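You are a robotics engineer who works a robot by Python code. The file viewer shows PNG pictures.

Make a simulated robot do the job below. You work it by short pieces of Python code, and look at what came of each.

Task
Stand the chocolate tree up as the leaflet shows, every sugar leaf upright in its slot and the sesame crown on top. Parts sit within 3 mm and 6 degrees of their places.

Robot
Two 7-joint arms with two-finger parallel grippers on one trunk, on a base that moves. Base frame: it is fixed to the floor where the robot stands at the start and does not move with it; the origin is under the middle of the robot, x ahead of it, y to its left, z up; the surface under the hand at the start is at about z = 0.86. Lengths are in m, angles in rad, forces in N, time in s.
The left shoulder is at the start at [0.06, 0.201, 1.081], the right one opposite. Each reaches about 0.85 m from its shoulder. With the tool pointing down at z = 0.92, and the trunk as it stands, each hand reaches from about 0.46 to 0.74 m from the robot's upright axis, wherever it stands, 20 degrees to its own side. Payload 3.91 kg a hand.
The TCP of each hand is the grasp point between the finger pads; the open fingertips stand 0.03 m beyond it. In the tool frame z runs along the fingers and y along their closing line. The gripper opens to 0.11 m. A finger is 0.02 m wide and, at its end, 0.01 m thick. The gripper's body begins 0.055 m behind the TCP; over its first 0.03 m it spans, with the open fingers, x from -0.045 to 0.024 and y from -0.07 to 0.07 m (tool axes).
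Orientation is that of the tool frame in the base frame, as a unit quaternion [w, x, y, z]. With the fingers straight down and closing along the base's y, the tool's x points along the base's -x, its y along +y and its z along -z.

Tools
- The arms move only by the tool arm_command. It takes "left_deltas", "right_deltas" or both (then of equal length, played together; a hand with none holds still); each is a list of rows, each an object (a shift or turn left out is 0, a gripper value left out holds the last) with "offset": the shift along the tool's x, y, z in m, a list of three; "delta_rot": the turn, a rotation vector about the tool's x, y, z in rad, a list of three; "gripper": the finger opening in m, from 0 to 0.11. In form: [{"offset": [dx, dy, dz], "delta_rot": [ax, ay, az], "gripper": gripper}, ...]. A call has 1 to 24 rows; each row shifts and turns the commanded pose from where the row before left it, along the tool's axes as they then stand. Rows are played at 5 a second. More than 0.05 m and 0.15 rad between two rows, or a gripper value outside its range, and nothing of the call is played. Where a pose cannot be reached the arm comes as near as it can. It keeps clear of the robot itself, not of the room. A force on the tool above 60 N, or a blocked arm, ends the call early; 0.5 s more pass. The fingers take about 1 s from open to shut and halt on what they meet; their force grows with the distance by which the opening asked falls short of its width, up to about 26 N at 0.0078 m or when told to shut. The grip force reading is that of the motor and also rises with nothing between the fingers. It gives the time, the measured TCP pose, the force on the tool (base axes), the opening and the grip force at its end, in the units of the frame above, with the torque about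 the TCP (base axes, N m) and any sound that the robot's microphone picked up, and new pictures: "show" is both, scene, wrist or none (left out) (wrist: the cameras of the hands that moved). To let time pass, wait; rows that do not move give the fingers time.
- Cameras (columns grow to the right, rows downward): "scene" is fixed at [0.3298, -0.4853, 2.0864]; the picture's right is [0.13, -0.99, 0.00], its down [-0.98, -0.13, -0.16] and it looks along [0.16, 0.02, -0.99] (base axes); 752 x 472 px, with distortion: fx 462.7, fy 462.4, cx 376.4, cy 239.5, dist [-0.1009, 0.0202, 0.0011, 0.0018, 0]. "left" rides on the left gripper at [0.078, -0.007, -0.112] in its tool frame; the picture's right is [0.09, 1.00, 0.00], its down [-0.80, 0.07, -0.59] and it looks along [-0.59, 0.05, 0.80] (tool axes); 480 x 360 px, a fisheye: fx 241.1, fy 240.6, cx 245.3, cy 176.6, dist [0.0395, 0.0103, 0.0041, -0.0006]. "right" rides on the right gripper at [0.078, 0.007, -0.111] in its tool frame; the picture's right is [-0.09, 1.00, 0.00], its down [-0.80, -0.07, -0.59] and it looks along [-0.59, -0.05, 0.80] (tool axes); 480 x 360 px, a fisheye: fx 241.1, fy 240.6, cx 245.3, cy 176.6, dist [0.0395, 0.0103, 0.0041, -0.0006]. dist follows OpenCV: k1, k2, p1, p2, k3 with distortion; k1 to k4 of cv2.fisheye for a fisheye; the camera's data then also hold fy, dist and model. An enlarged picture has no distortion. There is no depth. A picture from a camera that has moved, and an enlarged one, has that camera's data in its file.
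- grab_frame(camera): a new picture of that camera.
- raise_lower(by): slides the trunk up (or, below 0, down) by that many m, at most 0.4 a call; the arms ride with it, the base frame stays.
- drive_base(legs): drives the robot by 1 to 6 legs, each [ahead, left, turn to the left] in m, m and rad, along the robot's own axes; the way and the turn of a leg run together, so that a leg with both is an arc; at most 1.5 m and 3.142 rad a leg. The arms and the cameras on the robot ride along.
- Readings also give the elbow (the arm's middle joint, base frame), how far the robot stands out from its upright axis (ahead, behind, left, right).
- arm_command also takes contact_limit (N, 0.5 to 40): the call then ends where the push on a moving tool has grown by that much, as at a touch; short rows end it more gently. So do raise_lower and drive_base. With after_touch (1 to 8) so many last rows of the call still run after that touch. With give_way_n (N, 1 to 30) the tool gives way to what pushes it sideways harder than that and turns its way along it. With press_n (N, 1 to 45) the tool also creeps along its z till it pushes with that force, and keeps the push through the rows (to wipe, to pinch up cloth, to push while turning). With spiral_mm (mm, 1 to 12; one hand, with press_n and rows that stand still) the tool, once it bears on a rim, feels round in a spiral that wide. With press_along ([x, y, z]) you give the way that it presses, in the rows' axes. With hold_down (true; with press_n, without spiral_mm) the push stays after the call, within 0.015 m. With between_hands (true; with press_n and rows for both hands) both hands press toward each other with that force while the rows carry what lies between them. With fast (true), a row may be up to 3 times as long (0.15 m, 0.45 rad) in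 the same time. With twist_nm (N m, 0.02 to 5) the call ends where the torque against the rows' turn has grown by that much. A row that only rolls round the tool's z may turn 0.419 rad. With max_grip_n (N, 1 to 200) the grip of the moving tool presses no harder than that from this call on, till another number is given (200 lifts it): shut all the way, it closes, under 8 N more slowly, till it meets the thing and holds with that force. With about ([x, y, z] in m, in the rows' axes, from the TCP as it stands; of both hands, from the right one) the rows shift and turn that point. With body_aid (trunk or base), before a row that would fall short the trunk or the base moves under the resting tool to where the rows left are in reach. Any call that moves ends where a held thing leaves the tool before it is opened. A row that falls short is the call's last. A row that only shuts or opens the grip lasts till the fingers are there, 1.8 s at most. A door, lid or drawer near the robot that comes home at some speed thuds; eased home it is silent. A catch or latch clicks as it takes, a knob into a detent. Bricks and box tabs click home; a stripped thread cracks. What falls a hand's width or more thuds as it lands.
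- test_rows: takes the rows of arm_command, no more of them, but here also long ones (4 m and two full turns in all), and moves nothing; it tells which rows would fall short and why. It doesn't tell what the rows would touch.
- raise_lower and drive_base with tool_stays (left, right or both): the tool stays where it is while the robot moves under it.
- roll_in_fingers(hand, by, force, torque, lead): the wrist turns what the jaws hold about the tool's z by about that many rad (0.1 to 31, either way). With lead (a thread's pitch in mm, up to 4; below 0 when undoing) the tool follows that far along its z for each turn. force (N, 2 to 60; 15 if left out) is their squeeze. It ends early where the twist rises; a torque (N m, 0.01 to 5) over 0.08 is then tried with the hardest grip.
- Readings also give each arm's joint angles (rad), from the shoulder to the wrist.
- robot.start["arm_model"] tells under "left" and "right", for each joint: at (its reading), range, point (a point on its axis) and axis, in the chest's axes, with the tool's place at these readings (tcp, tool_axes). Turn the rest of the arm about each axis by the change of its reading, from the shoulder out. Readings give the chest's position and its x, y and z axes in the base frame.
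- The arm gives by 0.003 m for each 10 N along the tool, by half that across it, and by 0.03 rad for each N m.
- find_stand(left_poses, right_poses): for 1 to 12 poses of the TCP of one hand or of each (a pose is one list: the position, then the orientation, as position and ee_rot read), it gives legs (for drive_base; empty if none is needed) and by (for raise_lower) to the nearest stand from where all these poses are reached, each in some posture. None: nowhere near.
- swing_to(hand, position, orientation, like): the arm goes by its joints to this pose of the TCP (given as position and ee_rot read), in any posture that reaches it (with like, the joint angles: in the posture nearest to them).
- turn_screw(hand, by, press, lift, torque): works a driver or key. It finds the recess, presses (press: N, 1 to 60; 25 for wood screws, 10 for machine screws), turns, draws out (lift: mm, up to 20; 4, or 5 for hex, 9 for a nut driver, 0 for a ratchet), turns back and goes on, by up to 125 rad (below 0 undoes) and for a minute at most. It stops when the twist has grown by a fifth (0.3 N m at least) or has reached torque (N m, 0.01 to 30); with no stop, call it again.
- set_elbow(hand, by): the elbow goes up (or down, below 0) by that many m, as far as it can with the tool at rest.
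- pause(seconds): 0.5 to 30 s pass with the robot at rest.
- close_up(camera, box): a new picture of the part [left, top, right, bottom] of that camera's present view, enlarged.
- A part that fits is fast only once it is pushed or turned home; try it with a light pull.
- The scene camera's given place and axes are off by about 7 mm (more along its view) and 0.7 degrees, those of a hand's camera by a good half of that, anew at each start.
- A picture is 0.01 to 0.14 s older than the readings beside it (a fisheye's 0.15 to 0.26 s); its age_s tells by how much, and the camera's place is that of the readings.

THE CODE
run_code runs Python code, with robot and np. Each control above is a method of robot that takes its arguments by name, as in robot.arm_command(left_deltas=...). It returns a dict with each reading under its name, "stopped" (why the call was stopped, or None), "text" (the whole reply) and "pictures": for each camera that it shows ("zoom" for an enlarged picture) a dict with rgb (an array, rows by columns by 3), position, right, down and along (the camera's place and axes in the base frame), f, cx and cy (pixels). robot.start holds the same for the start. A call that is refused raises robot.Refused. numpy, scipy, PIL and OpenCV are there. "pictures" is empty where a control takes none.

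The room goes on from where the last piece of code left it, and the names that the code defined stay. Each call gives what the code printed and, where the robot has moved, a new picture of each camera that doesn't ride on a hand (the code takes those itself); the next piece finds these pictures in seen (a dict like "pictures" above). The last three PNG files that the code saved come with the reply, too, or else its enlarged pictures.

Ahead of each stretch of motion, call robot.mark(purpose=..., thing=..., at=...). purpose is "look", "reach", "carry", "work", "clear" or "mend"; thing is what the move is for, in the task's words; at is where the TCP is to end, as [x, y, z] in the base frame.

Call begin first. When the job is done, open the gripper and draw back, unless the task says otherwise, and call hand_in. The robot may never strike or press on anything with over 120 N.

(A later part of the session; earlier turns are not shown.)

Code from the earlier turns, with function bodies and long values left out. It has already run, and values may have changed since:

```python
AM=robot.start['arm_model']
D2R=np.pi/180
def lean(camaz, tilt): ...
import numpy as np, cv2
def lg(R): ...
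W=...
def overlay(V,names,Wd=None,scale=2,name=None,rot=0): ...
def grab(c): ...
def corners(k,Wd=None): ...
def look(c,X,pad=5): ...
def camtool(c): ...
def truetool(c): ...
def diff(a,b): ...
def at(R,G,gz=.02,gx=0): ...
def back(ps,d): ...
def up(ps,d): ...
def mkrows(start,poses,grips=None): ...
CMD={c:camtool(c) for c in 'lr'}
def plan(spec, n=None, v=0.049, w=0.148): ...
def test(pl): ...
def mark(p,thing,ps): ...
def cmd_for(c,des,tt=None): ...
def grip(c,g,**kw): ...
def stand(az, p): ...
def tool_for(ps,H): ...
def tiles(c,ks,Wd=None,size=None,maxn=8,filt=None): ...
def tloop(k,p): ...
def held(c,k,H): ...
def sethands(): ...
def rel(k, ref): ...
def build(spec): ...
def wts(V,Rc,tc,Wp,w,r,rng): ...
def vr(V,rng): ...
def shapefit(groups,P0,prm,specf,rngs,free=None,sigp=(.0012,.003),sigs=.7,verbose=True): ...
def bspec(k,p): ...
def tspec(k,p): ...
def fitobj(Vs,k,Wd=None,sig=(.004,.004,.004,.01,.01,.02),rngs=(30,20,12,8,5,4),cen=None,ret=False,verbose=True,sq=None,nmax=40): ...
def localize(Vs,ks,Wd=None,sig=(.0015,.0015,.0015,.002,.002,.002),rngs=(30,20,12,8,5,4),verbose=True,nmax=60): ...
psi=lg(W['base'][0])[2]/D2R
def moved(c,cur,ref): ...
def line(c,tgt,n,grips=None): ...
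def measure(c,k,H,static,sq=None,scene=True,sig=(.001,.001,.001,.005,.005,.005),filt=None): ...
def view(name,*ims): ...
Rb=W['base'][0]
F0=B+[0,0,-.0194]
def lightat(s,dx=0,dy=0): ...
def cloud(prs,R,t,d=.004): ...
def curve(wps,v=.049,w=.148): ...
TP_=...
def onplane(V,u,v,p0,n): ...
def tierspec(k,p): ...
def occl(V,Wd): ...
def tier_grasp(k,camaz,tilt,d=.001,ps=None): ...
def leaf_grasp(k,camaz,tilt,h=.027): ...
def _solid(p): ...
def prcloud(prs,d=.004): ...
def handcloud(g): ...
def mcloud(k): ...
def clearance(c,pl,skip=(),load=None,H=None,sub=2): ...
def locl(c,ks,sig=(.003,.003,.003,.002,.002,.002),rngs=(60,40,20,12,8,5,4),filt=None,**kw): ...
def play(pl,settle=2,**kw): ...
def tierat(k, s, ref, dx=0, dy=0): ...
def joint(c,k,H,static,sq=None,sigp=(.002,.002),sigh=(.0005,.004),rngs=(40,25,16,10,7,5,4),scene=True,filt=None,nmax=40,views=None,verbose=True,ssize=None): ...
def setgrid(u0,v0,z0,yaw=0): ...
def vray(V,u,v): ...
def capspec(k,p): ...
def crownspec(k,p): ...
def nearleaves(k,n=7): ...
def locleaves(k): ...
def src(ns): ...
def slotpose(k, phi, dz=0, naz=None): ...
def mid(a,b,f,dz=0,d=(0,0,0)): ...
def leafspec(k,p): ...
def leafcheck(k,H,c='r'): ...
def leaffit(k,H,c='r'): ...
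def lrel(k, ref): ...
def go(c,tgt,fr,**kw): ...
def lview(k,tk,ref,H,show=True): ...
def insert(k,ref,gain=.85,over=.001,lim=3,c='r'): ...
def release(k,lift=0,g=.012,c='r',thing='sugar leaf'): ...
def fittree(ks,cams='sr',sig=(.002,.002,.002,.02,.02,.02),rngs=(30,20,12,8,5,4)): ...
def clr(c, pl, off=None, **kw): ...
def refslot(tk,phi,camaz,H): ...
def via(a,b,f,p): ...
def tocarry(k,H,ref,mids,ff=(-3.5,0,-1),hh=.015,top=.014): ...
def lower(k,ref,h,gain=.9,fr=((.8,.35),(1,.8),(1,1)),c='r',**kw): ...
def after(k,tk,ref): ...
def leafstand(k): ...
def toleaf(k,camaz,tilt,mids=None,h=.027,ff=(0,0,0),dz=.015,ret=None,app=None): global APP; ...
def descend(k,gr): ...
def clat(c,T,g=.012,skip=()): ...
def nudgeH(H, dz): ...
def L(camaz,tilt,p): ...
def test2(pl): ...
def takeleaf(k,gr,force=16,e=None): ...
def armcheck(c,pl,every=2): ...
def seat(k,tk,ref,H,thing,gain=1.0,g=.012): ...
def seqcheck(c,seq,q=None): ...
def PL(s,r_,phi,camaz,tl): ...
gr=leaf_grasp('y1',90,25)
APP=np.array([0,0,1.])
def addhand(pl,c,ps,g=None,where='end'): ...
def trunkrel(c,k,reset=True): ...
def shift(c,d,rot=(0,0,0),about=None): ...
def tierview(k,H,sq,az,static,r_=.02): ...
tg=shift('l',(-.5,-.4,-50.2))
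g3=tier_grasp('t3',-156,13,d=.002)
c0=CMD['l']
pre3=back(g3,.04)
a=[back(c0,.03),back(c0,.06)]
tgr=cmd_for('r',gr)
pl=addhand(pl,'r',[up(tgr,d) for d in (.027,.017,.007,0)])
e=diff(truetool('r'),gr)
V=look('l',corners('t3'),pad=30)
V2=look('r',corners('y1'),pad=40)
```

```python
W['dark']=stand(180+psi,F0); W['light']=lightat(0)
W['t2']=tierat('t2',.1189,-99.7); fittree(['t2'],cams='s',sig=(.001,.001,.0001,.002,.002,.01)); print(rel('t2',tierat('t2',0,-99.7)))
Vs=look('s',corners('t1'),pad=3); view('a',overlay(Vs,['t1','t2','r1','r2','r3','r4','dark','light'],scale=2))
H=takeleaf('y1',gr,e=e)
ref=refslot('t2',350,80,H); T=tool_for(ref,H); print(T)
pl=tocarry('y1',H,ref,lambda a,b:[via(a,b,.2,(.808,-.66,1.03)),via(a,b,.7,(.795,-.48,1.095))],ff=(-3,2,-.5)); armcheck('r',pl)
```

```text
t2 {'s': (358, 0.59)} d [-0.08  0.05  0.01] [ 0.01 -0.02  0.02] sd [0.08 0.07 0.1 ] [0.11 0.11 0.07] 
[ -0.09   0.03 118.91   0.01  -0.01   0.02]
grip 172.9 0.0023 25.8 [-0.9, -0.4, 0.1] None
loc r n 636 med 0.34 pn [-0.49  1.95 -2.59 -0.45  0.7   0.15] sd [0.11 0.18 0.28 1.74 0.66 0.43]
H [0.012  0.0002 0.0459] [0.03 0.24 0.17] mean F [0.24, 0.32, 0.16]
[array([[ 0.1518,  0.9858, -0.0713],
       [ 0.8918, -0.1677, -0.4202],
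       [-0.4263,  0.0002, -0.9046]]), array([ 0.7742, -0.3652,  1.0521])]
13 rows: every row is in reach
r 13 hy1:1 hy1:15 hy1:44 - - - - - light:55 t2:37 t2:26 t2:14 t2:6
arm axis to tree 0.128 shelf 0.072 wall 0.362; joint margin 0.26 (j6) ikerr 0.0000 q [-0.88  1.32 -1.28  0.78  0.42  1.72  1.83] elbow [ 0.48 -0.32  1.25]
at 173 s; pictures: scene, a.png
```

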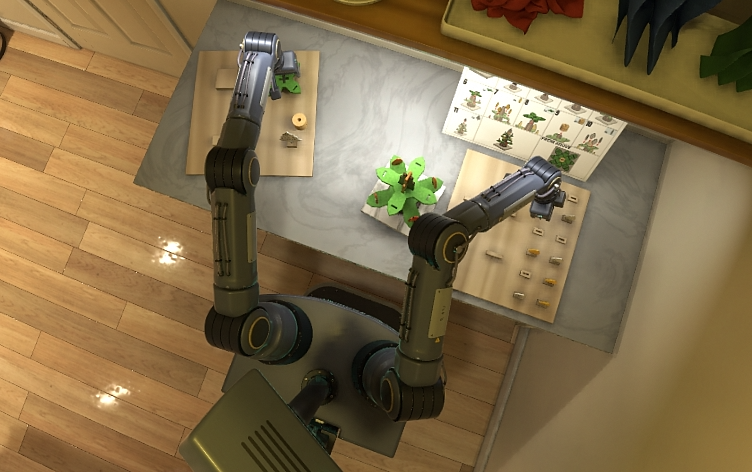

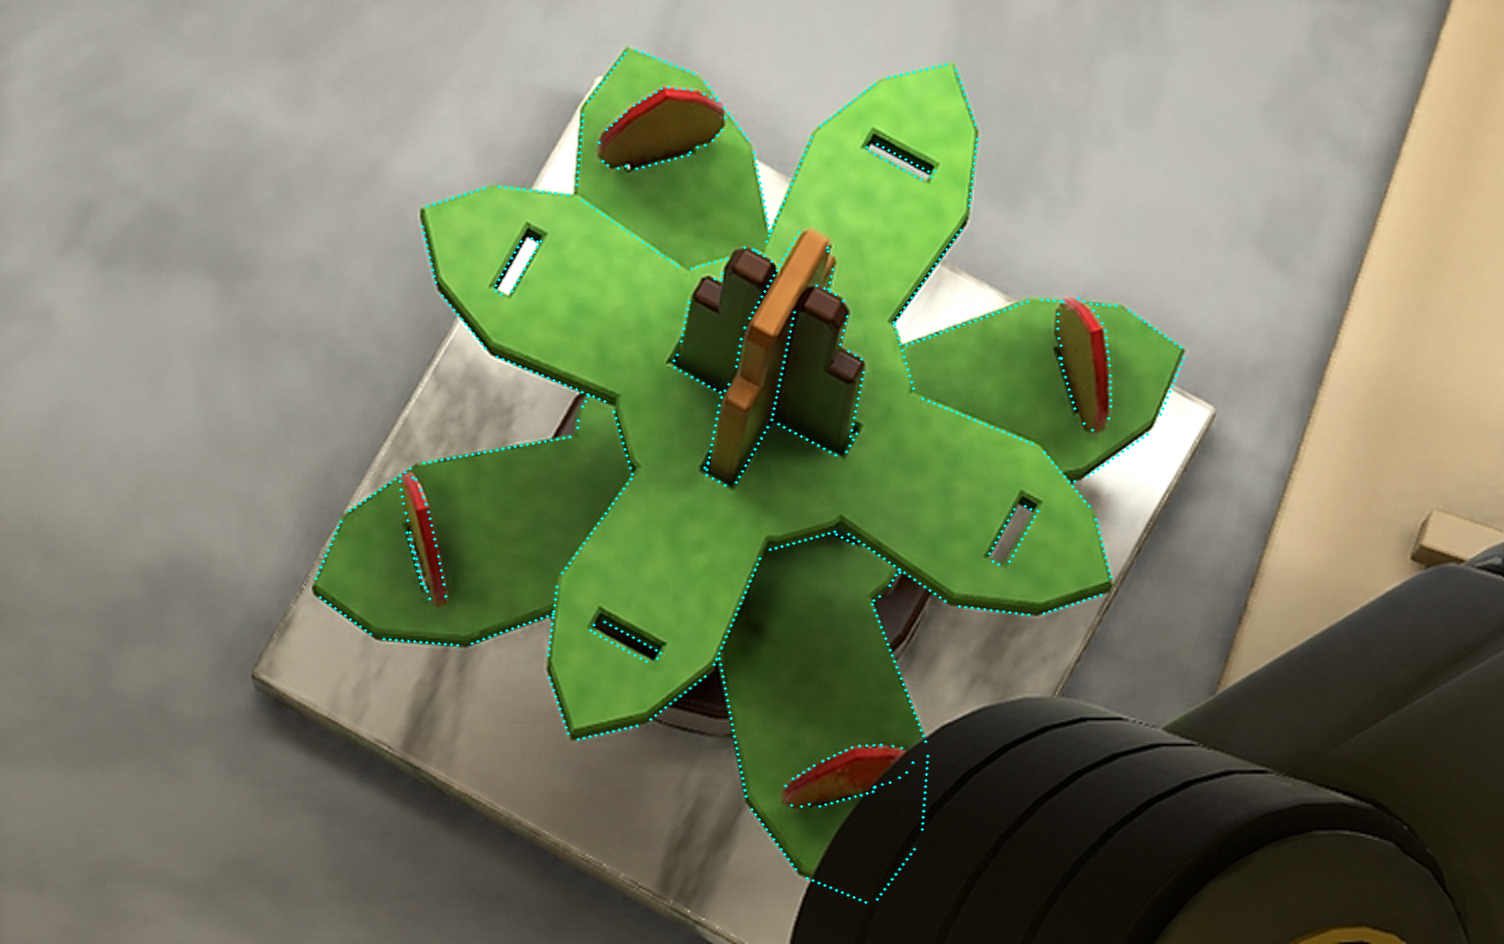

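```python
def carry(k,tk,ref,H,pl,thing):
    mark('carry',thing,tool_for(ref,H)); r=play(pl,settle=3)
    held('r',k,H); locl('r',[tk]); H,d=leaffit(k,H); print('across shift',d)
    lview(k,tk,ref,H); print('true-cmd',diff(truetool('r'),CMD['r'])); return H
H=carry('y1','t2',ref,H,pl,'yellow sugar leaf')
```

```text
right t 176.2 err [-3.62  0.34 -1.03 -0.21  0.3   0.2 ] F [1.2, 0.9, 0.4] M [-0.01, -0.01, 0.02] g 0.0023 16.3 q [-0.9   1.33 -1.32  0.81  0.45  1.71  1.81] cz 1.08
loc r n 774 med 0.72 pn [ 0.06  2.89 -0.54 -0.23 -1.48 -0.41] sd [0.21 0.22 0.27 1.4  1.06 0.93]
across shift -0.1
loc r n 813 med 0.63 pn [ 0.03  2.65 -0.92 -0.89 -1.09 -0.22] sd [0.2  0.22 0.24 1.41 1.01 0.87]
rel [ 0.69  0.36 13.96  0.19  0.29  0.19] [0.29 0.18 0.05]
true-cmd [-3.19  2.97 -1.59 -0.26  0.24  0.19]
at 176 s; pictures: scene, a.png
```

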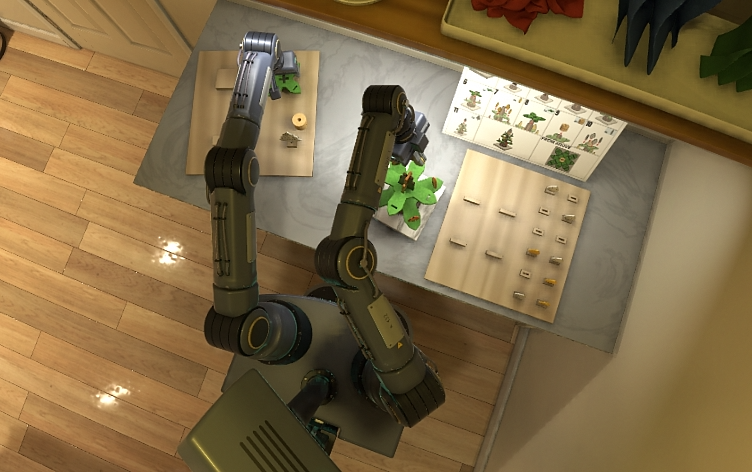

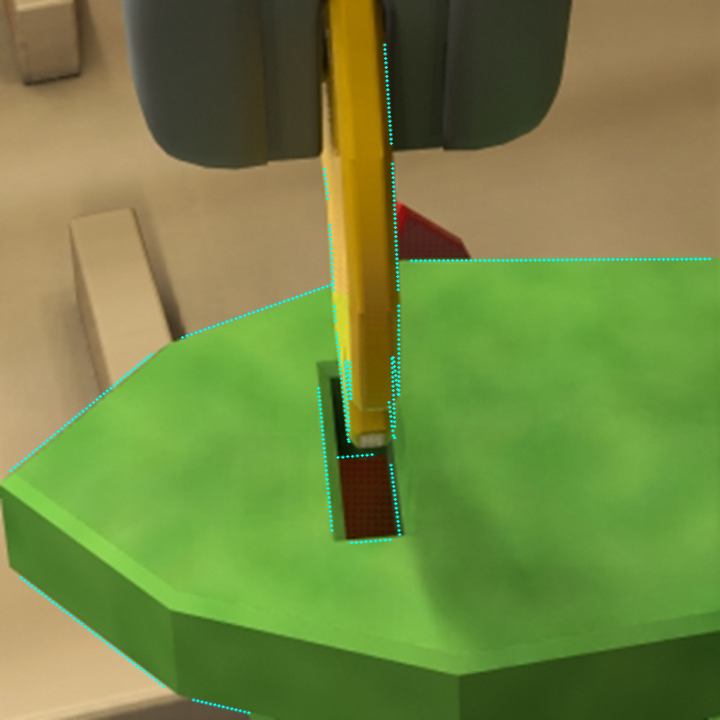

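```python
Vt=tiles('r',['t2'],maxn=10); Vs=tiles('s',['t2'])
p2=TP_['t2']; print(p2)
res=shapefit({('w','t2'):Vt,('s','t2'):Vs},{('w','t2'):W['t2'],('s','t2'):W['t2']},p2,tierspec,(6,5,4,3),free=[n for n in p2 if n not in('L','w')],sigp=(.001,.005),sigs=.3)
ref=refslot('t2',350,80,H)
lview('y1','t2',ref,H)
```

```text
{'nx': 28.11, 'ny': 15.64, 'ax': 56.3, 'ay': 18.71, 'bx': 73.13, 'by': 11.87, 'tip': 84.01, 'L': 21.18, 'w': 4.0, 'r': 60.31, 'sl': 7.96, 'sw': 2.37, 't': 9.62}
('w', 't2') 1057 med 0.42 [-0.1 -0.2 -0.1  2.5  1.  -1. ]
('s', 't2') 356 med 0.31 [ 0.2 -0.1  0.2 -1.3  1.7  0. ]
{'nx': 28.11, 'ny': 15.9, 'ax': 56.23, 'ay': 18.9, 'bx': 73.17, 'by': 11.9, 'tip': 84.03, 'L': 21.18, 'w': 4.0, 'r': 60.39, 'sl': 7.9, 'sw': 2.22, 't': 9.61}
loc r n 798 med 0.37 pn [ 0.06  2.96 -0.88 -1.89 -1.4   0.11] sd [0.19 0.21 0.23 1.32 0.98 0.83]
rel [ 0.89  0.37 14.11  0.16  0.35  0.21] [0.29 0.18 0.05]
at 176 s; pictures: a.png
```

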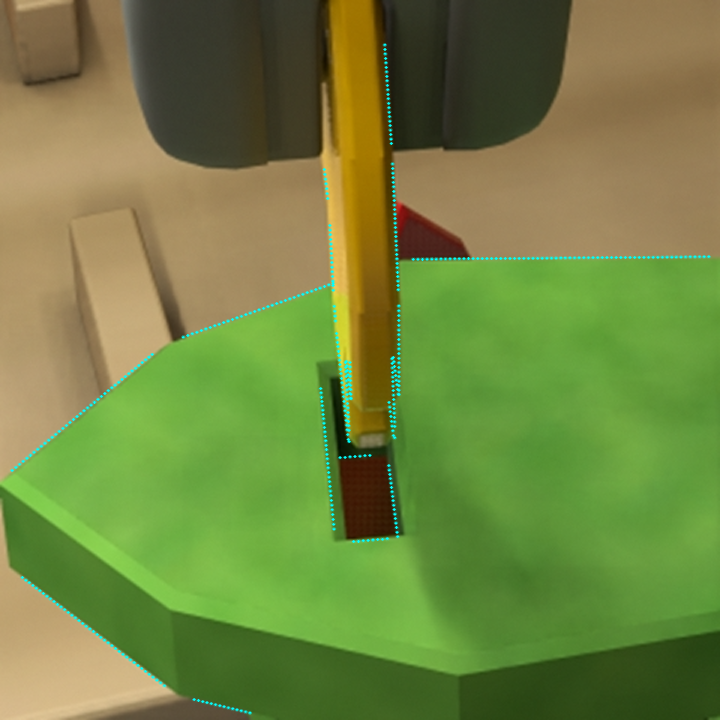

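```python
def mouth(k,tk,ref,H,gain=1.0,h=.0088):
    r=lower(k,ref,h,gain=gain,fr=((.7,.3),(1,.75),(1,1))); lview(k,tk,ref,H); e=lrel(k,ref); return abs(e[0])<1.6 and abs(e[1])<.9
if mouth('y1','t2',ref,H): print(seat('y1','t2',ref,H,'yellow sugar leaf'))
```

```text
right t 177.3 err [-2.1   1.11 -1.61 -0.39  0.31  0.27] F [-0.4, -0.5, 0.2] M [0.0, -0.03, 0.01] g 0.0023 16.6 q [-0.89  1.34 -1.31  0.81  0.45  1.7   1.81] cz 1.08
loc r n 763 med 0.36 pn [-0.07  2.84 -0.52 -1.56 -3.65  0.91] sd [0.18 0.2  0.23 1.33 0.94 0.83]
rel [ 0.79 -1.64  8.5  -0.08  0.28  0.2 ] [ 0.33 -0.08  0.05]
at 177 s; pictures: scene, a.png
```

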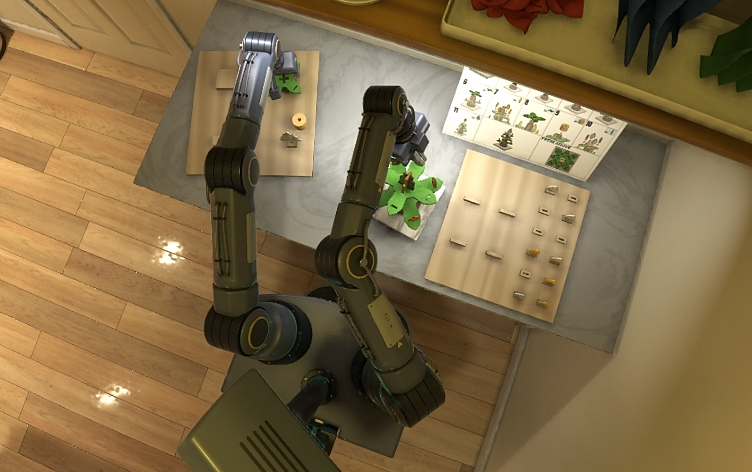

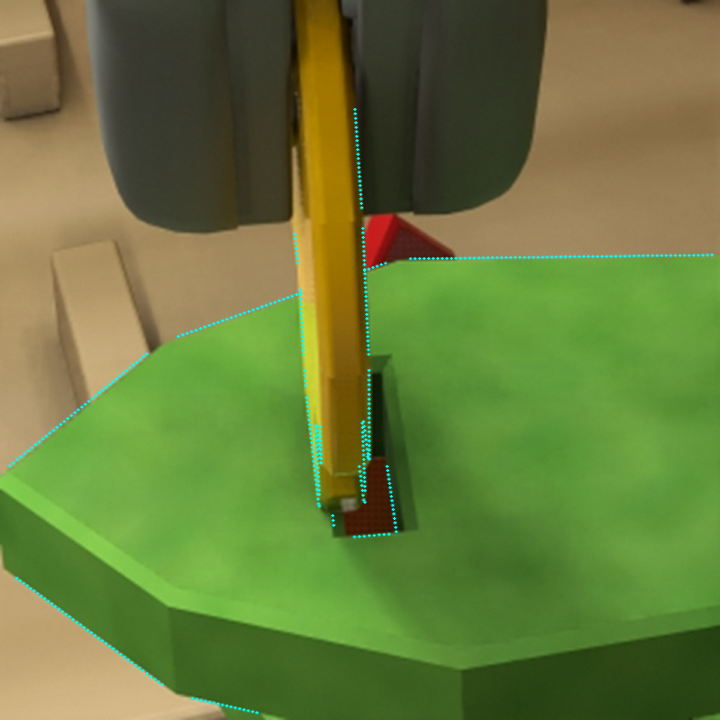

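```python
r=lower('y1',ref,.0072,gain=.9,fr=((.9,0),(1,1))); lview('y1','t2',ref,H); e=lrel('y1',ref)
if abs(e[0])<1.6 and abs(e[1])<.9: print(seat('y1','t2',ref,H,'yellow sugar leaf',gain=.7))
```

```text
right t 178.2 err [-2.45  1.03 -0.16 -0.53  0.39  0.4 ] F [0.3, 0.2, 0.2] M [0.02, 0.03, 0.02] g 0.0023 16.1 q [-0.9   1.34 -1.31  0.83  0.45  1.7   1.81] cz 1.08
loc r n 773 med 0.35 pn [ 1.03  2.73 -1.45 -1.57 -0.81  2.02] sd [0.18 0.2  0.22 1.3  0.94 0.84]
rel [-0.16 -0.73  7.84  0.19  0.3   0.27] [ 0.24 -0.09  0.05]
right t 179.6 err [-3.04 -0.44 -0.41 -0.16  0.32  0.08] F [0.4, 0.7, -0.6] M [-0.01, 0.03, -0.02] g 0.0023 16.4 q [-0.9   1.35 -1.34  0.85  0.48  1.68  1.81] cz 1.0801
loc r n 714 med 0.31 pn [ 1.14  3.82 -1.66 -0.84 -0.02  1.99] sd [0.17 0.19 0.22 1.28 0.96 0.83]
rel [-0.14  0.33 -0.19  0.12 -0.29 -0.22] [ 0.53 -0.35  0.01]
released 180.4 0.0122 [-0.4, 0.7, -0.5] None
loc r n 699 med 0.32 pn [ 1.29  3.76 -2.04 -1.08 -0.03  1.15] sd [0.18 0.2  0.22 1.3  0.96 0.86]
stands [ 0.04  0.24 -0.03  0.14  0.28  0.39] [-0.47 -0.82 -0.57]
True
at 180 s; pictures: scene, a.png
```

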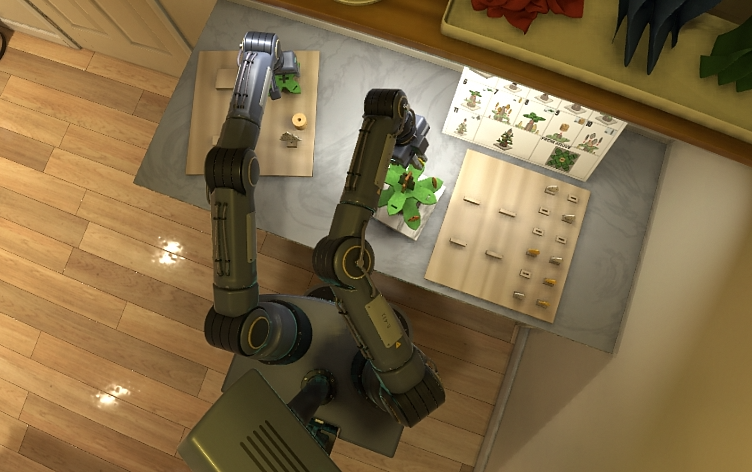

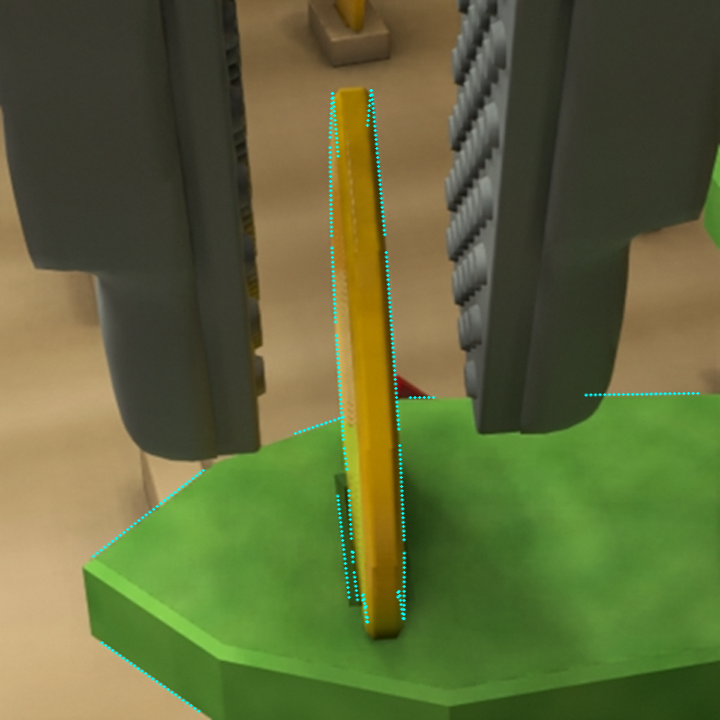

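```python
def retreat(az,f=.55):
    d=np.array([f*np.cos(az*D2R),f*np.sin(az*D2R),np.sqrt(1-f*f)]); c0=CMD['r']; return [[c0[0],c0[1]+d*s] for s in (.025,.05)]
gr,pl=toleaf('y2',90,25,ff=(-2,1,-1),ret=retreat(psi-90),mids=lambda a,b:[via(a,b,.3,(.755,-.50,1.10)),via(a,b,.8,(.70,-.68,1.02))]); armcheck('r',pl)
```

```text
13 rows: every row is in reach
r 13 y1:4 y1:4 y1:25 dark:46 - light:60 - - - y2:59 y2:31 y2:13 y2:8
arm axis to tree 0.120 shelf 0.094 wall 0.362; joint margin 0.30 (j6) ikerr 0.0000 q [-0.57  1.   -1.28  1.66  0.31  0.73  1.04] elbow [ 0.51 -0.45  1.3 ]
at 180 s; pictures: scene
```

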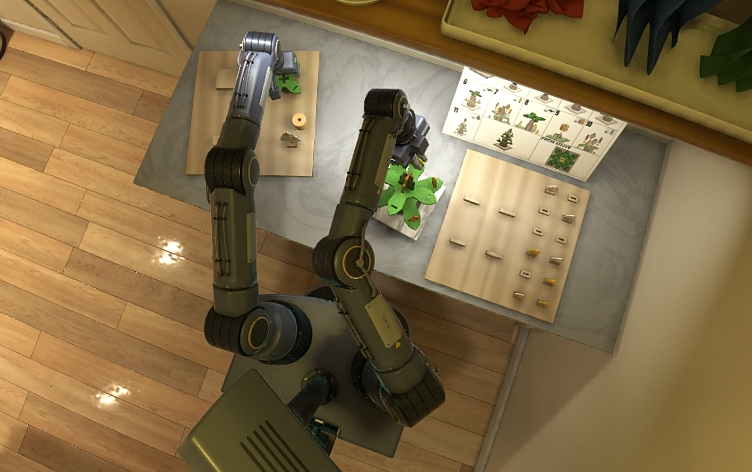

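```python
def pick(k,gr,pl,thing):
    mark('reach',thing,gr); r=play(pl,settle=3); locleaves(k); e=diff(truetool('r'),up(gr,.032)); print('pre err',e,'true-cmd',diff(truetool('r'),CMD['r']))
    V=look('r',corners(k),pad=40); view('a',overlay(V,[k],scale=1.5,rot=2))
    if abs(e[0])>5 or np.abs(e[:3]).max()>8: return None
    e=descend(k,gr)
    if abs(e[0])>3: return None
    return takeleaf(k,gr,e=e)
H=pick('y2',gr,pl,'yellow sugar leaf')
ref=refslot('t2',170,80,H); T=tool_for(ref,H); print(T)
pl=tocarry('y2',H,ref,lambda a,b:[via(a,b,.2,(.672,-.665,1.035)),via(a,b,.7,(.632,-.47,1.10))],ff=(-3.5,3,-1)); armcheck('r',pl)
```

```text
right t 183.7 err [-1.25  0.44  1.16 -0.03  0.11  0.04] F [-0.1, -0.5, 0.5] M [0.01, -0.01, -0.02] g 0.0163 0.0 q [-0.58  1.02 -1.31  1.67  0.35  0.74  1.01] cz 1.0815
loc r n 751 med 0.40 pn [ 0.7   0.76 -1.57 -0.91 -0.67 -0.3 ] sd [0.14 0.26 0.31 2.07 0.64 0.43]
pre err [ 1.8   0.22  0.97 -0.09  0.07  0.03] true-cmd [-0.2   1.22 -0.03 -0.09  0.07  0.03]
right t 184.8 err [-2.39  0.62  0.83 -0.12  0.13  0.05] F [-0.6, -0.5, 0.8] M [0.01, 0.01, 0.0] g 0.0163 0.1 q [-0.54  1.06 -1.25  1.7   0.38  0.65  1.02] cz 1.0815
loc r n 840 med 0.47 pn [ 0.38  0.72 -2.7  -0.87  0.63 -0.19] sd [0.1  0.19 0.31 2.1  0.58 0.38]
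grasp err [-1.53  0.14 -1.44 -0.09  0.09  0.01]
grip 186.1 0.0026 24.4 [-0.2, 0.3, -0.3] None
loc r n 551 med 0.30 pn [ 0.77  1.53 -1.69 -1.37 -2.29 -1.02] sd [0.16 0.17 0.27 1.84 0.53 0.49]
H [ 0.0107 -0.0002  0.0454] [-0.13  0.13  0.15] mean F None
[array([[ 0.152 ,  0.9858, -0.071 ],
       [ 0.8926, -0.1677, -0.4186],
       [-0.4246,  0.0002, -0.9054]]), array([ 0.6554, -0.3441,  1.051 ])]
14 rows: every row is in reach
r 14 hy2:2 hy2:15 hy2:44 - - - - - - dark:50 light:37 t2:27 t2:13 t2:6
arm axis to tree 0.125 shelf 0.211 wall 0.361; joint margin 0.41 (j6) ikerr 0.0000 q [-1.28  1.26 -1.38  1.32  0.45  1.57  1.8 ] elbow [ 0.36 -0.27  1.28]
at 186 s; pictures: scene, a.png
```

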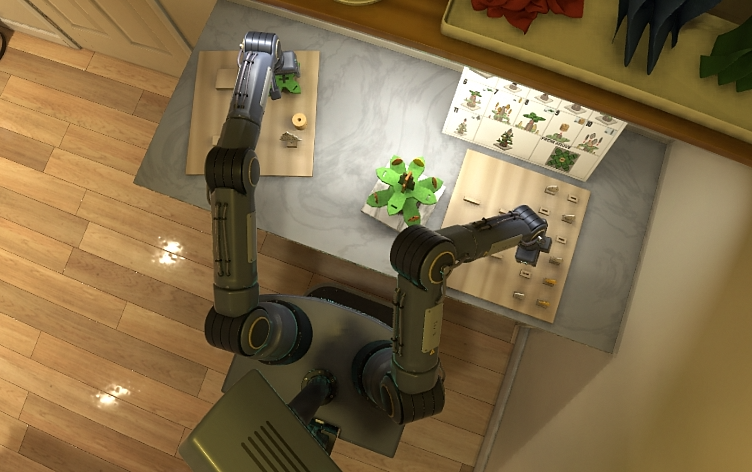

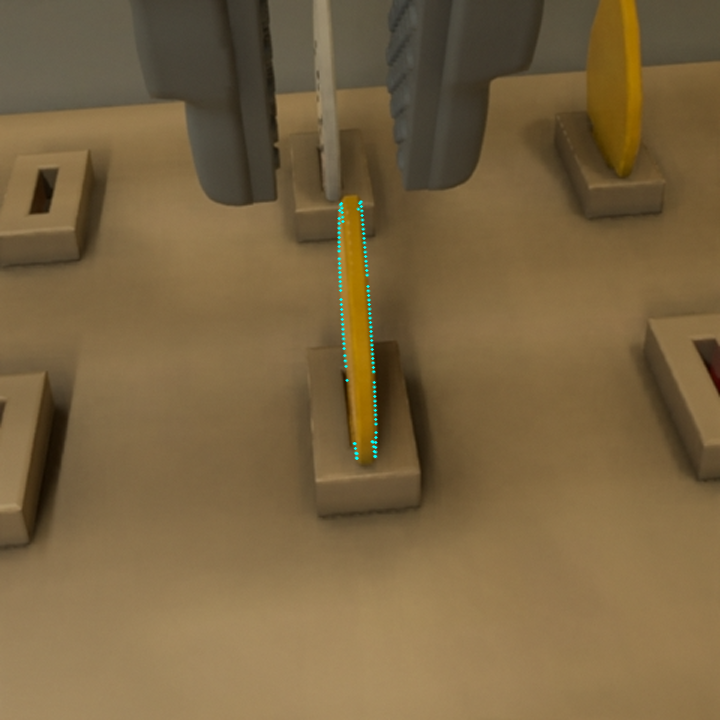

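```python
H=carry('y2','t2',ref,H,pl,'yellow sugar leaf')
```

```text
right t 189.6 err [-1.85  1.82 -1.52 -0.45  0.29  0.07] F [-0.2, -0.2, -0.1] M [-0.02, -0.01, 0.01] g 0.0027 16.0 q [-1.3   1.31 -1.43  1.33  0.49  1.59  1.76] cz 1.0806
loc r n 796 med 0.33 pn [ 0.45  3.04 -0.83 -1.43  0.58 -0.01] sd [0.22 0.17 0.24 1.41 1.07 0.79]
across shift -0.1
loc r n 792 med 0.31 pn [ 0.39  3.06 -0.8  -1.41  0.04 -0.17] sd [0.22 0.17 0.24 1.43 1.06 0.77]
rel [ 1.74 -2.   14.23  0.2   0.58  0.06] [-0.04  0.1   0.12]
true-cmd [-1.12  4.82 -1.87 -0.54  0.29  0.06]
at 190 s; pictures: scene, a.png
```

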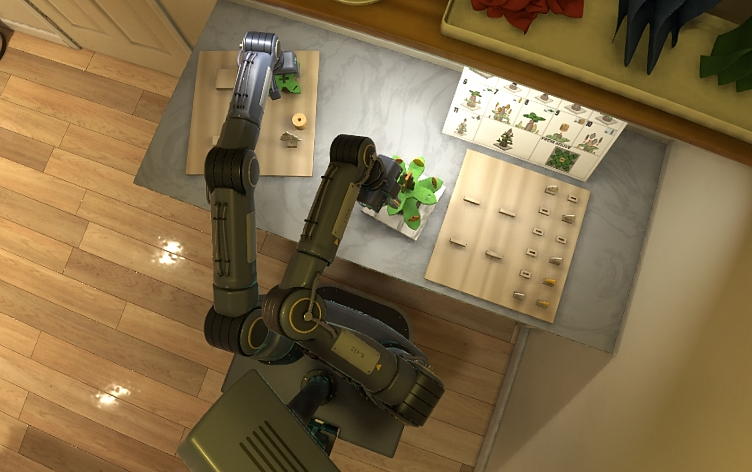

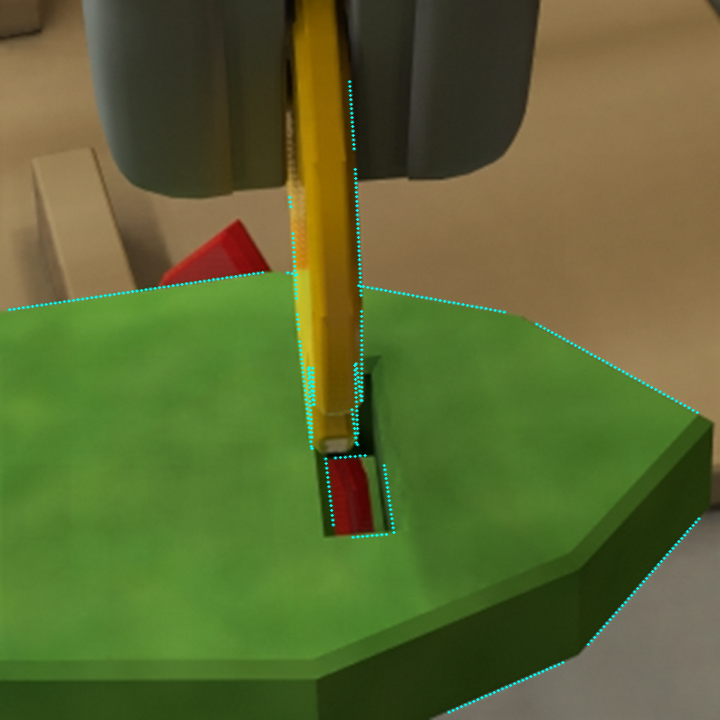

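```python
def enter(k,tk,ref,H,thing,g=.012,g0=.85):
    ok=mouth(k,tk,ref,H,gain=g0,h=.0094); e=lrel(k,ref)
    if not ok and abs(e[0])<3.5 and abs(e[1])<2.6 and e[2]>7.4:
        r=lower(k,ref,.0078,gain=.9,fr=((.9,0),(1,1))); lview(k,tk,ref,H); e=lrel(k,ref); ok=abs(e[0])<1.6 and abs(e[1])<.9
    return seat(k,tk,ref,H,thing,gain=.85,g=g) if ok else False
print(enter('y2','t2',ref,H,'yellow sugar leaf'))
```

```text
right t 190.7 err [-2.89  0.8  -0.81 -0.15  0.26  0.08] F [-0.2, -0.1, -0.4] M [0.02, -0.04, 0.03] g 0.0027 15.8 q [-1.31  1.3  -1.43  1.36  0.5   1.57  1.76] cz 1.0806
loc r n 806 med 0.37 pn [ 0.7   3.06 -1.33 -1.98 -0.23  0.81] sd [0.22 0.16 0.23 1.38 1.06 0.79]
rel [-0.69  0.11  9.6   0.09 -0.05  0.09] [0.45 0.11 0.1 ]
right t 192.1 err [-2.45  0.4  -0.61 -0.2   0.33  0.07] F [0.2, -0.3, 0.1] M [0.01, -0.03, -0.03] g 0.0027 16.4 q [-1.3   1.31 -1.42  1.37  0.51  1.55  1.76] cz 1.0806
loc r n 709 med 0.48 pn [ 1.4   3.12 -0.48 -1.01 -1.28 -4.06] sd [0.21 0.16 0.23 1.41 1.09 0.81]
rel [-0.14 -0.58  1.3   0.04 -0.02 -0.25] [2.21 0.3  0.11]
released 193.0 0.0122 [0.0, 0.7, 0.3] None
loc r n 687 med 0.63 pn [ 1.32  2.07 -0.11 -0.89 -2.45 -8.4 ] sd [0.22 0.15 0.25 1.51 1.13 0.98]
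stands [-0.06 -0.46 -0.05  0.02  0.72  0.04] [-2.03  0.19  0.08]
True
at 193 s; pictures: scene, a.png
```

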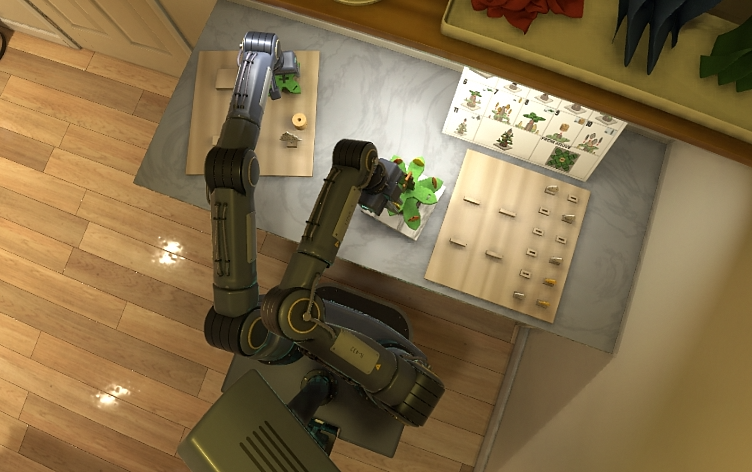

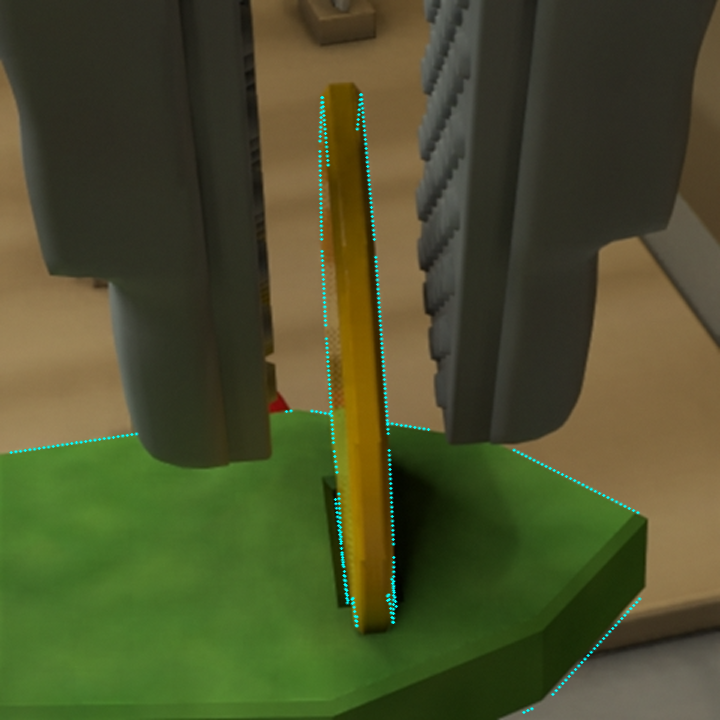

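```python
def descend(k,gr):
    tg=cmd_for('r',gr); d=tg[1]-gr[1]; tg=[tg[0],gr[1]+.6*d+.4*(CMD['r'][1]-APP*.032-gr[1])]
    a=CMD['r']; ps=[[tg[0],tg[1]+APP*d] for d in (.022,.008,0)]
    r=play({'r':(mkrows(a,ps),ps,None)}); locleaves(k); e=diff(truetool('r'),gr); print('grasp err',e); return e
gr,pl=toleaf('y3',90,25,ff=(-1.3,1,-.7),ret=retreat(psi-90),mids=lambda a,b:[via(a,b,.3,(.628,-.49,1.10)),via(a,b,.8,(.628,-.735,1.02))]); armcheck('r',pl)
```

```text
15 rows: every row is in reach
r 15 y2:3 y2:3 y2:23 dark:46 - - - - - - - y3:57 y3:30 y3:13 y3:8
arm axis to tree 0.117 shelf 0.215 wall 0.296; joint margin 0.44 (j6) ikerr 0.0000 q [-0.46  0.84 -1.28  1.8   0.22  0.58  0.91] elbow [ 0.5  -0.5   1.33]
at 193 s; pictures: scene
```

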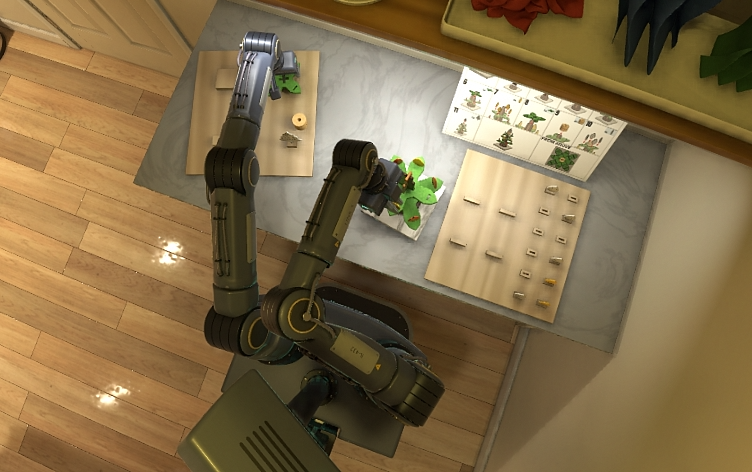

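```python
H=pick('y3',gr,pl,'yellow sugar leaf')
def retier(tk,leaves):
    old=W[tk]; grab('s'); sethands(); fittree([tk],cams='s',sig=(.001,.001,.0001,.002,.002,.02)); E=W[tk][0]@old[0].T
    for k in leaves: W[k]=[E@W[k][0],W[tk][1]+E@(W[k][1]-old[1])]
retier('t2',['y1','y2']); print(rel('t2',tierat('t2',0,-99.7)))
ref=refslot('t2',80,170,H); T=tool_for(ref,H); print(T)
pl=tocarry('y3',H,ref,lambda a,b:[via(a,b,.15,(.628,-.72,1.04)),via(a,b,.6,(.635,-.47,1.135)),via(a,b,.9,(.665,-.325,1.132))],ff=(-3.5,2,-1)); armcheck('r',pl)
Vs=look('s',corners('t1'),pad=3); view('b',overlay(Vs,['t1','t2','r1','r2','r3','r4','y1','y2','dark','light'],scale=2))
```

```text
right t 196.7 err [-3.34 -0.48  1.03 -0.01  0.18  0.15] F [-0.7, -0.6, 0.8] M [0.01, -0.01, 0.01] g 0.0163 0.0 q [-0.48  0.85 -1.31  1.81  0.27  0.58  0.87] cz 1.0821
loc r n 562 med 0.56 pn [ 0.71  1.29 -2.74 -1.12 -1.45 -1.94] sd [0.15 0.23 0.21 1.9  0.84 0.52]
pre err [-1.12 -0.17 -0.6  -0.08  0.1   0.04] true-cmd [-2.42  0.83 -1.3  -0.08  0.1   0.04]
right t 197.8 err [-2.52 -0.76  0.01 -0.12  0.22  0.12] F [-0.3, -0.3, -0.5] M [0.01, 0.0, 0.0] g 0.0163 0.1 q [-0.41  0.9  -1.24  1.82  0.3   0.5   0.88] cz 1.0821
loc r n 653 med 0.50 pn [-0.27  1.46 -1.21 -0.46 -1.01 -1.32] sd [0.13 0.17 0.19 1.87 0.77 0.5 ]
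grasp err [-0.56 -0.14  0.19 -0.06  0.06  0.  ]
grip 198.8 0.0024 11.0 [0.5, -1.0, 0.1] None
loc r n 569 med 0.44 pn [-0.81  2.13 -2.06  1.09 -1.9  -0.99] sd [0.14 0.17 0.2  1.85 0.75 0.52]
H [0.012  0.0007 0.0463] [-0.13  0.06  0.09] mean F [0.11, -0.03, 0.01]
t2 {'s': (337, 0.2)} d [-0.04 -0.29  0.  ] [ 0.02 -0.01  0.83] sd [0.07 0.06 0.1 ] [0.11 0.11 0.06] 
[ -0.08  -0.26 118.91   0.03  -0.02   0.85]
[array([[-0.895 ,  0.1535,  0.4189],
       [ 0.1392,  0.9882, -0.0646],
       [-0.4238,  0.0005, -0.9057]]), array([ 0.7136, -0.3026,  1.0525])]
17 rows: every row is in reach
r 17 hy3:1 hy3:17 hy3:49 - - - - - - - - y2:37 y2:29 dark:26 dark:27 t2:14 t2:6
arm axis to tree 0.126 shelf 0.250 wall 0.296; joint margin 0.65 (j1) ikerr 0.0000 q [-1.27  0.9  -1.    1.55  0.21  0.81  0.52] elbow [ 0.35 -0.36  1.37]
at 199 s; pictures: scene, a.png, b.png
```

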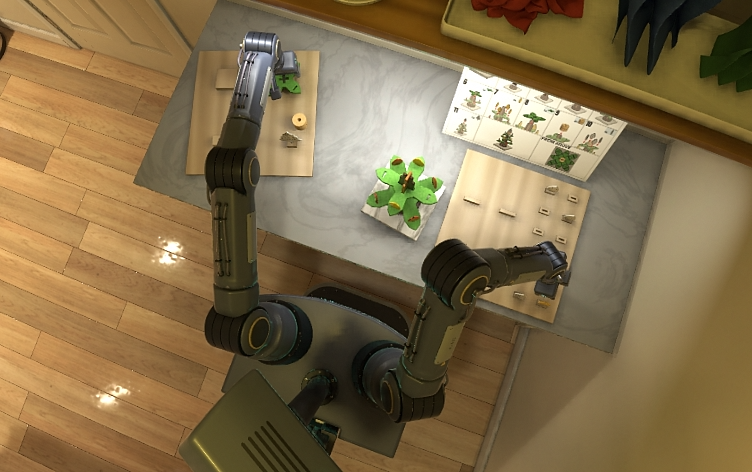

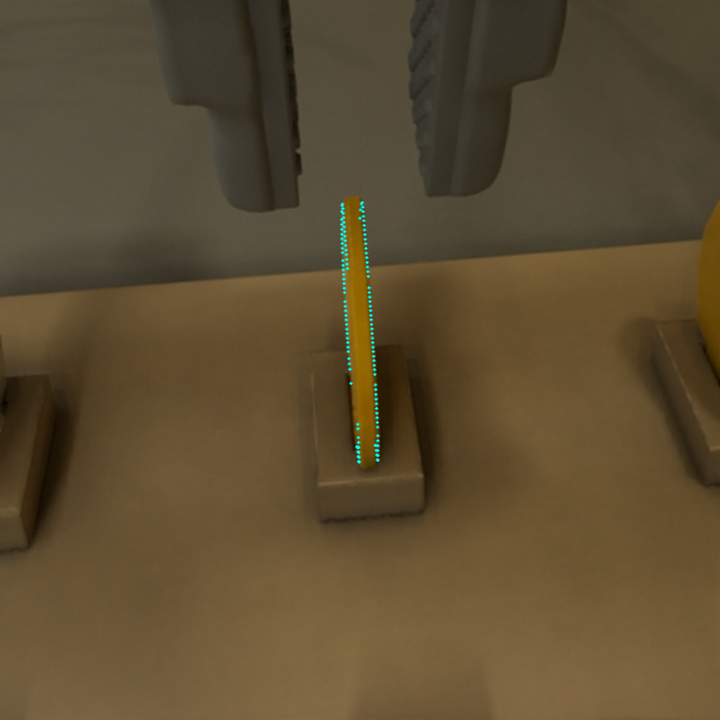

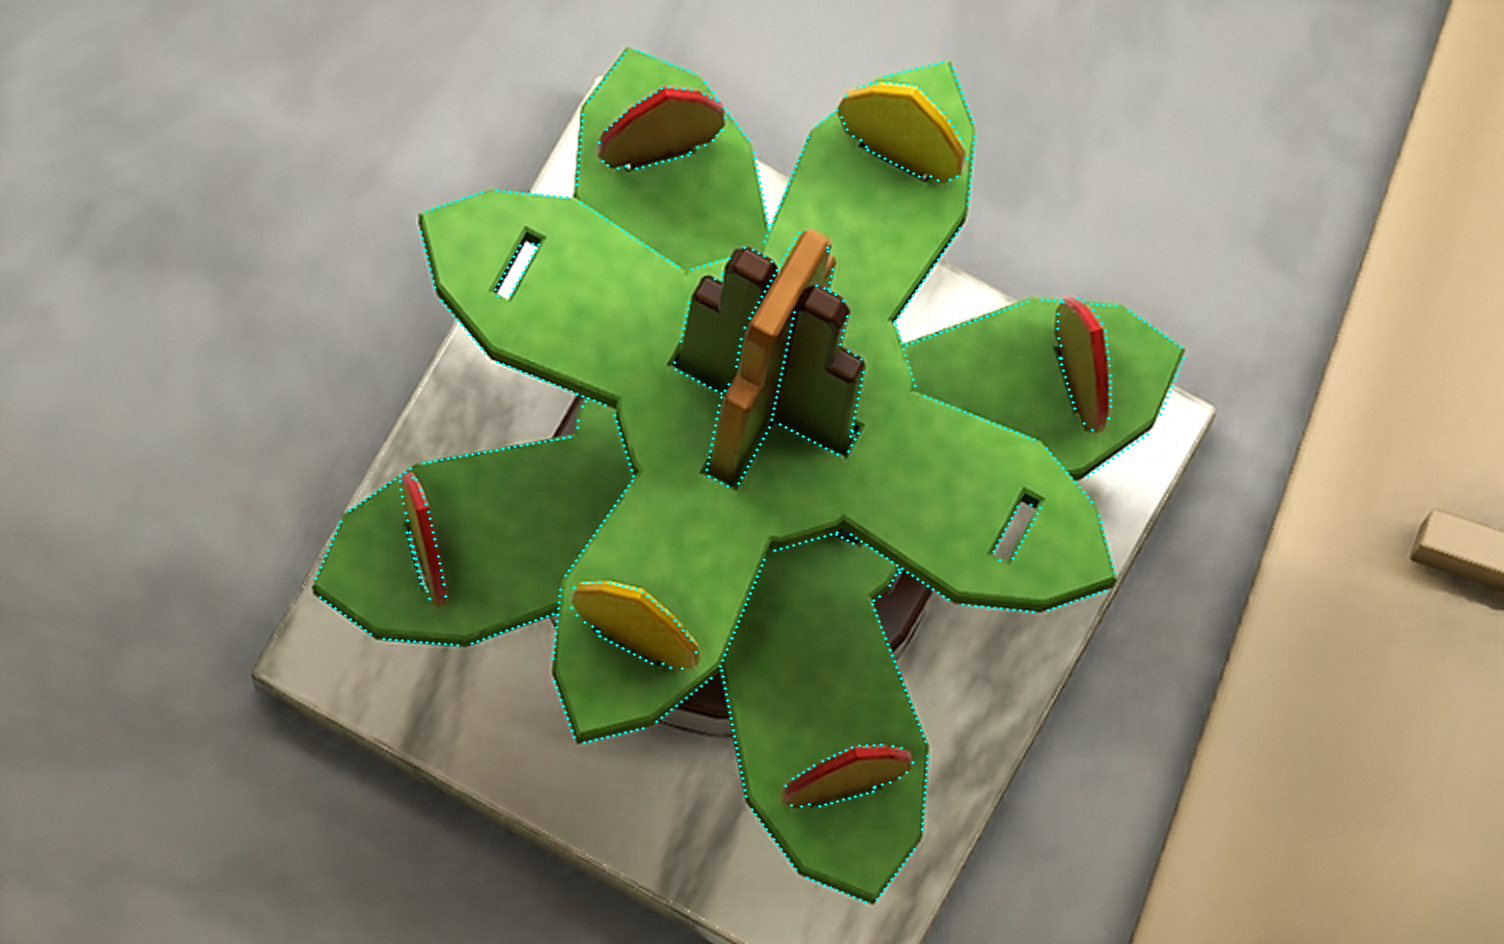

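```python
H=carry('y3','t2',ref,H,pl,'yellow sugar leaf')
```

```text
right t 202.9 err [-7.08  1.15 -4.35 -0.36  0.12  0.04] F [-0.2, 0.4, 0.2] M [-0.04, 0.02, -0.02] g 0.0022 16.4 q [-1.31  0.92 -1.04  1.57  0.25  0.81  0.5 ] cz 1.0806
loc r n 692 med 0.45 pn [-0.69  0.17  0.01  0.49 -2.64 -0.06] sd [0.2  0.19 0.25 0.95 1.4  0.83]
across shift -0.07
loc r n 694 med 0.45 pn [-0.68  0.17  0.01  0.52 -2.61 -0.07] sd [0.2  0.19 0.25 0.95 1.41 0.83]
rel [ 3.95  1.11 12.26  0.33  0.08  0.03] [0.7  0.44 0.48]
true-cmd [-7.62  1.7  -3.75 -0.34 -0.03  0.03]
at 203 s; pictures: scene, a.png
```

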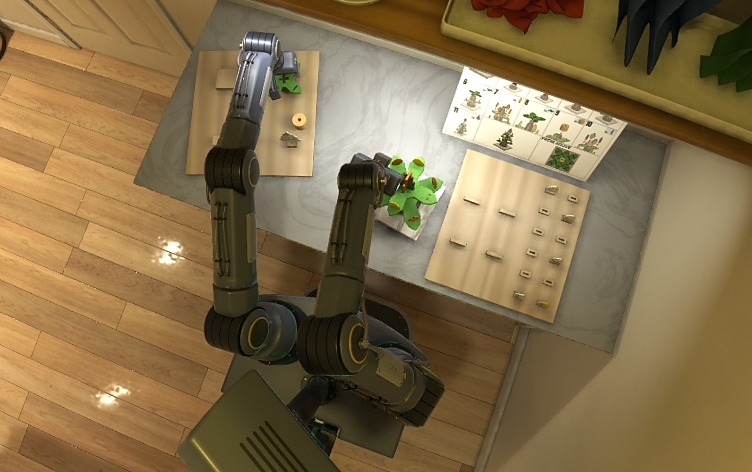

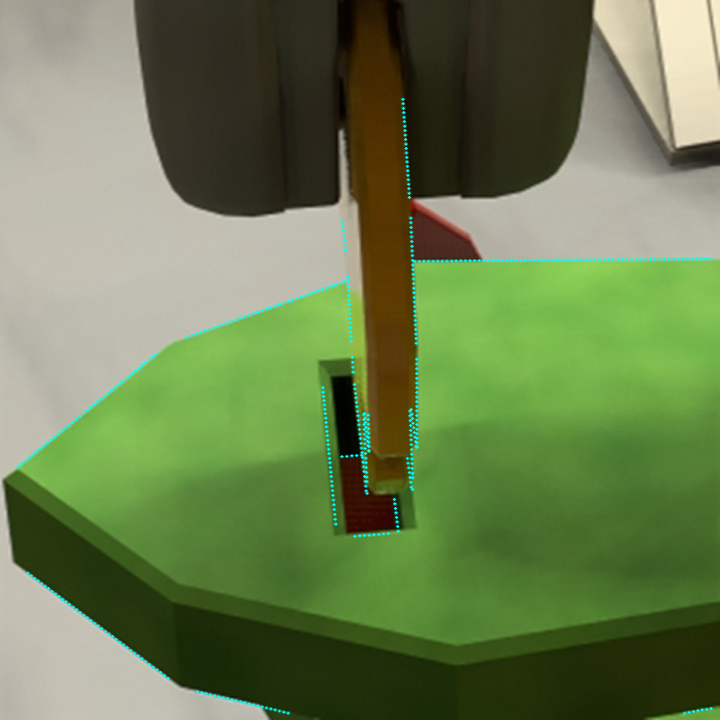

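```python
H=nudgeH(H,.35); held('r','y3',H)
print(enter('y3','t2',ref,H,'yellow sugar leaf',g0=.8))
```

```text
right t 204.0 err [-5.96 -0.01 -1.02 -0.22  0.38  0.07] F [-0.9, 0.1, 0.8] M [-0.03, -0.02, -0.01] g 0.0022 16.3 q [-1.29  0.92 -1.03  1.56  0.26  0.81  0.49] cz 1.0806
loc r n 712 med 0.34 pn [-0.2   0.55 -0.72  1.63 -0.85 -1.43] sd [0.2  0.2  0.25 0.97 1.43 0.89]
rel [-0.5   0.73 11.7  -0.02 -0.36 -0.03] [0.32 0.07 0.18]
right t 205.4 err [-3.13 -0.69 -0.69 -0.15  0.54 -0.04] F [0.7, 0.6, 0.6] M [0.01, 0.04, 0.02] g 0.0022 16.2 q [-1.28  0.94 -1.01  1.58  0.26  0.78  0.49] cz 1.0806
loc r n 612 med 0.86 pn [-2.63  0.16 -1.91 -2.62  0.39  9.16] sd [0.2  0.2  0.23 0.97 1.49 1.07]
rel [-0.49  0.21 -0.53  0.2  -0.35  0.48] [-1.76 -0.52  0.21]
released 206.1 0.0124 [0.1, -0.6, 0.5] None
loc r n 545 med 0.77 pn [-2.4   0.09  0.16 -2.89  1.26  7.58] sd [0.19 0.25 0.23 1.01 1.43 1.3 ]
stands [ 0.05  0.83  0.01  1.12  0.24 -1.24] [-1.76 -0.13 -0.74]
True
at 206 s; pictures: scene, a.png
```

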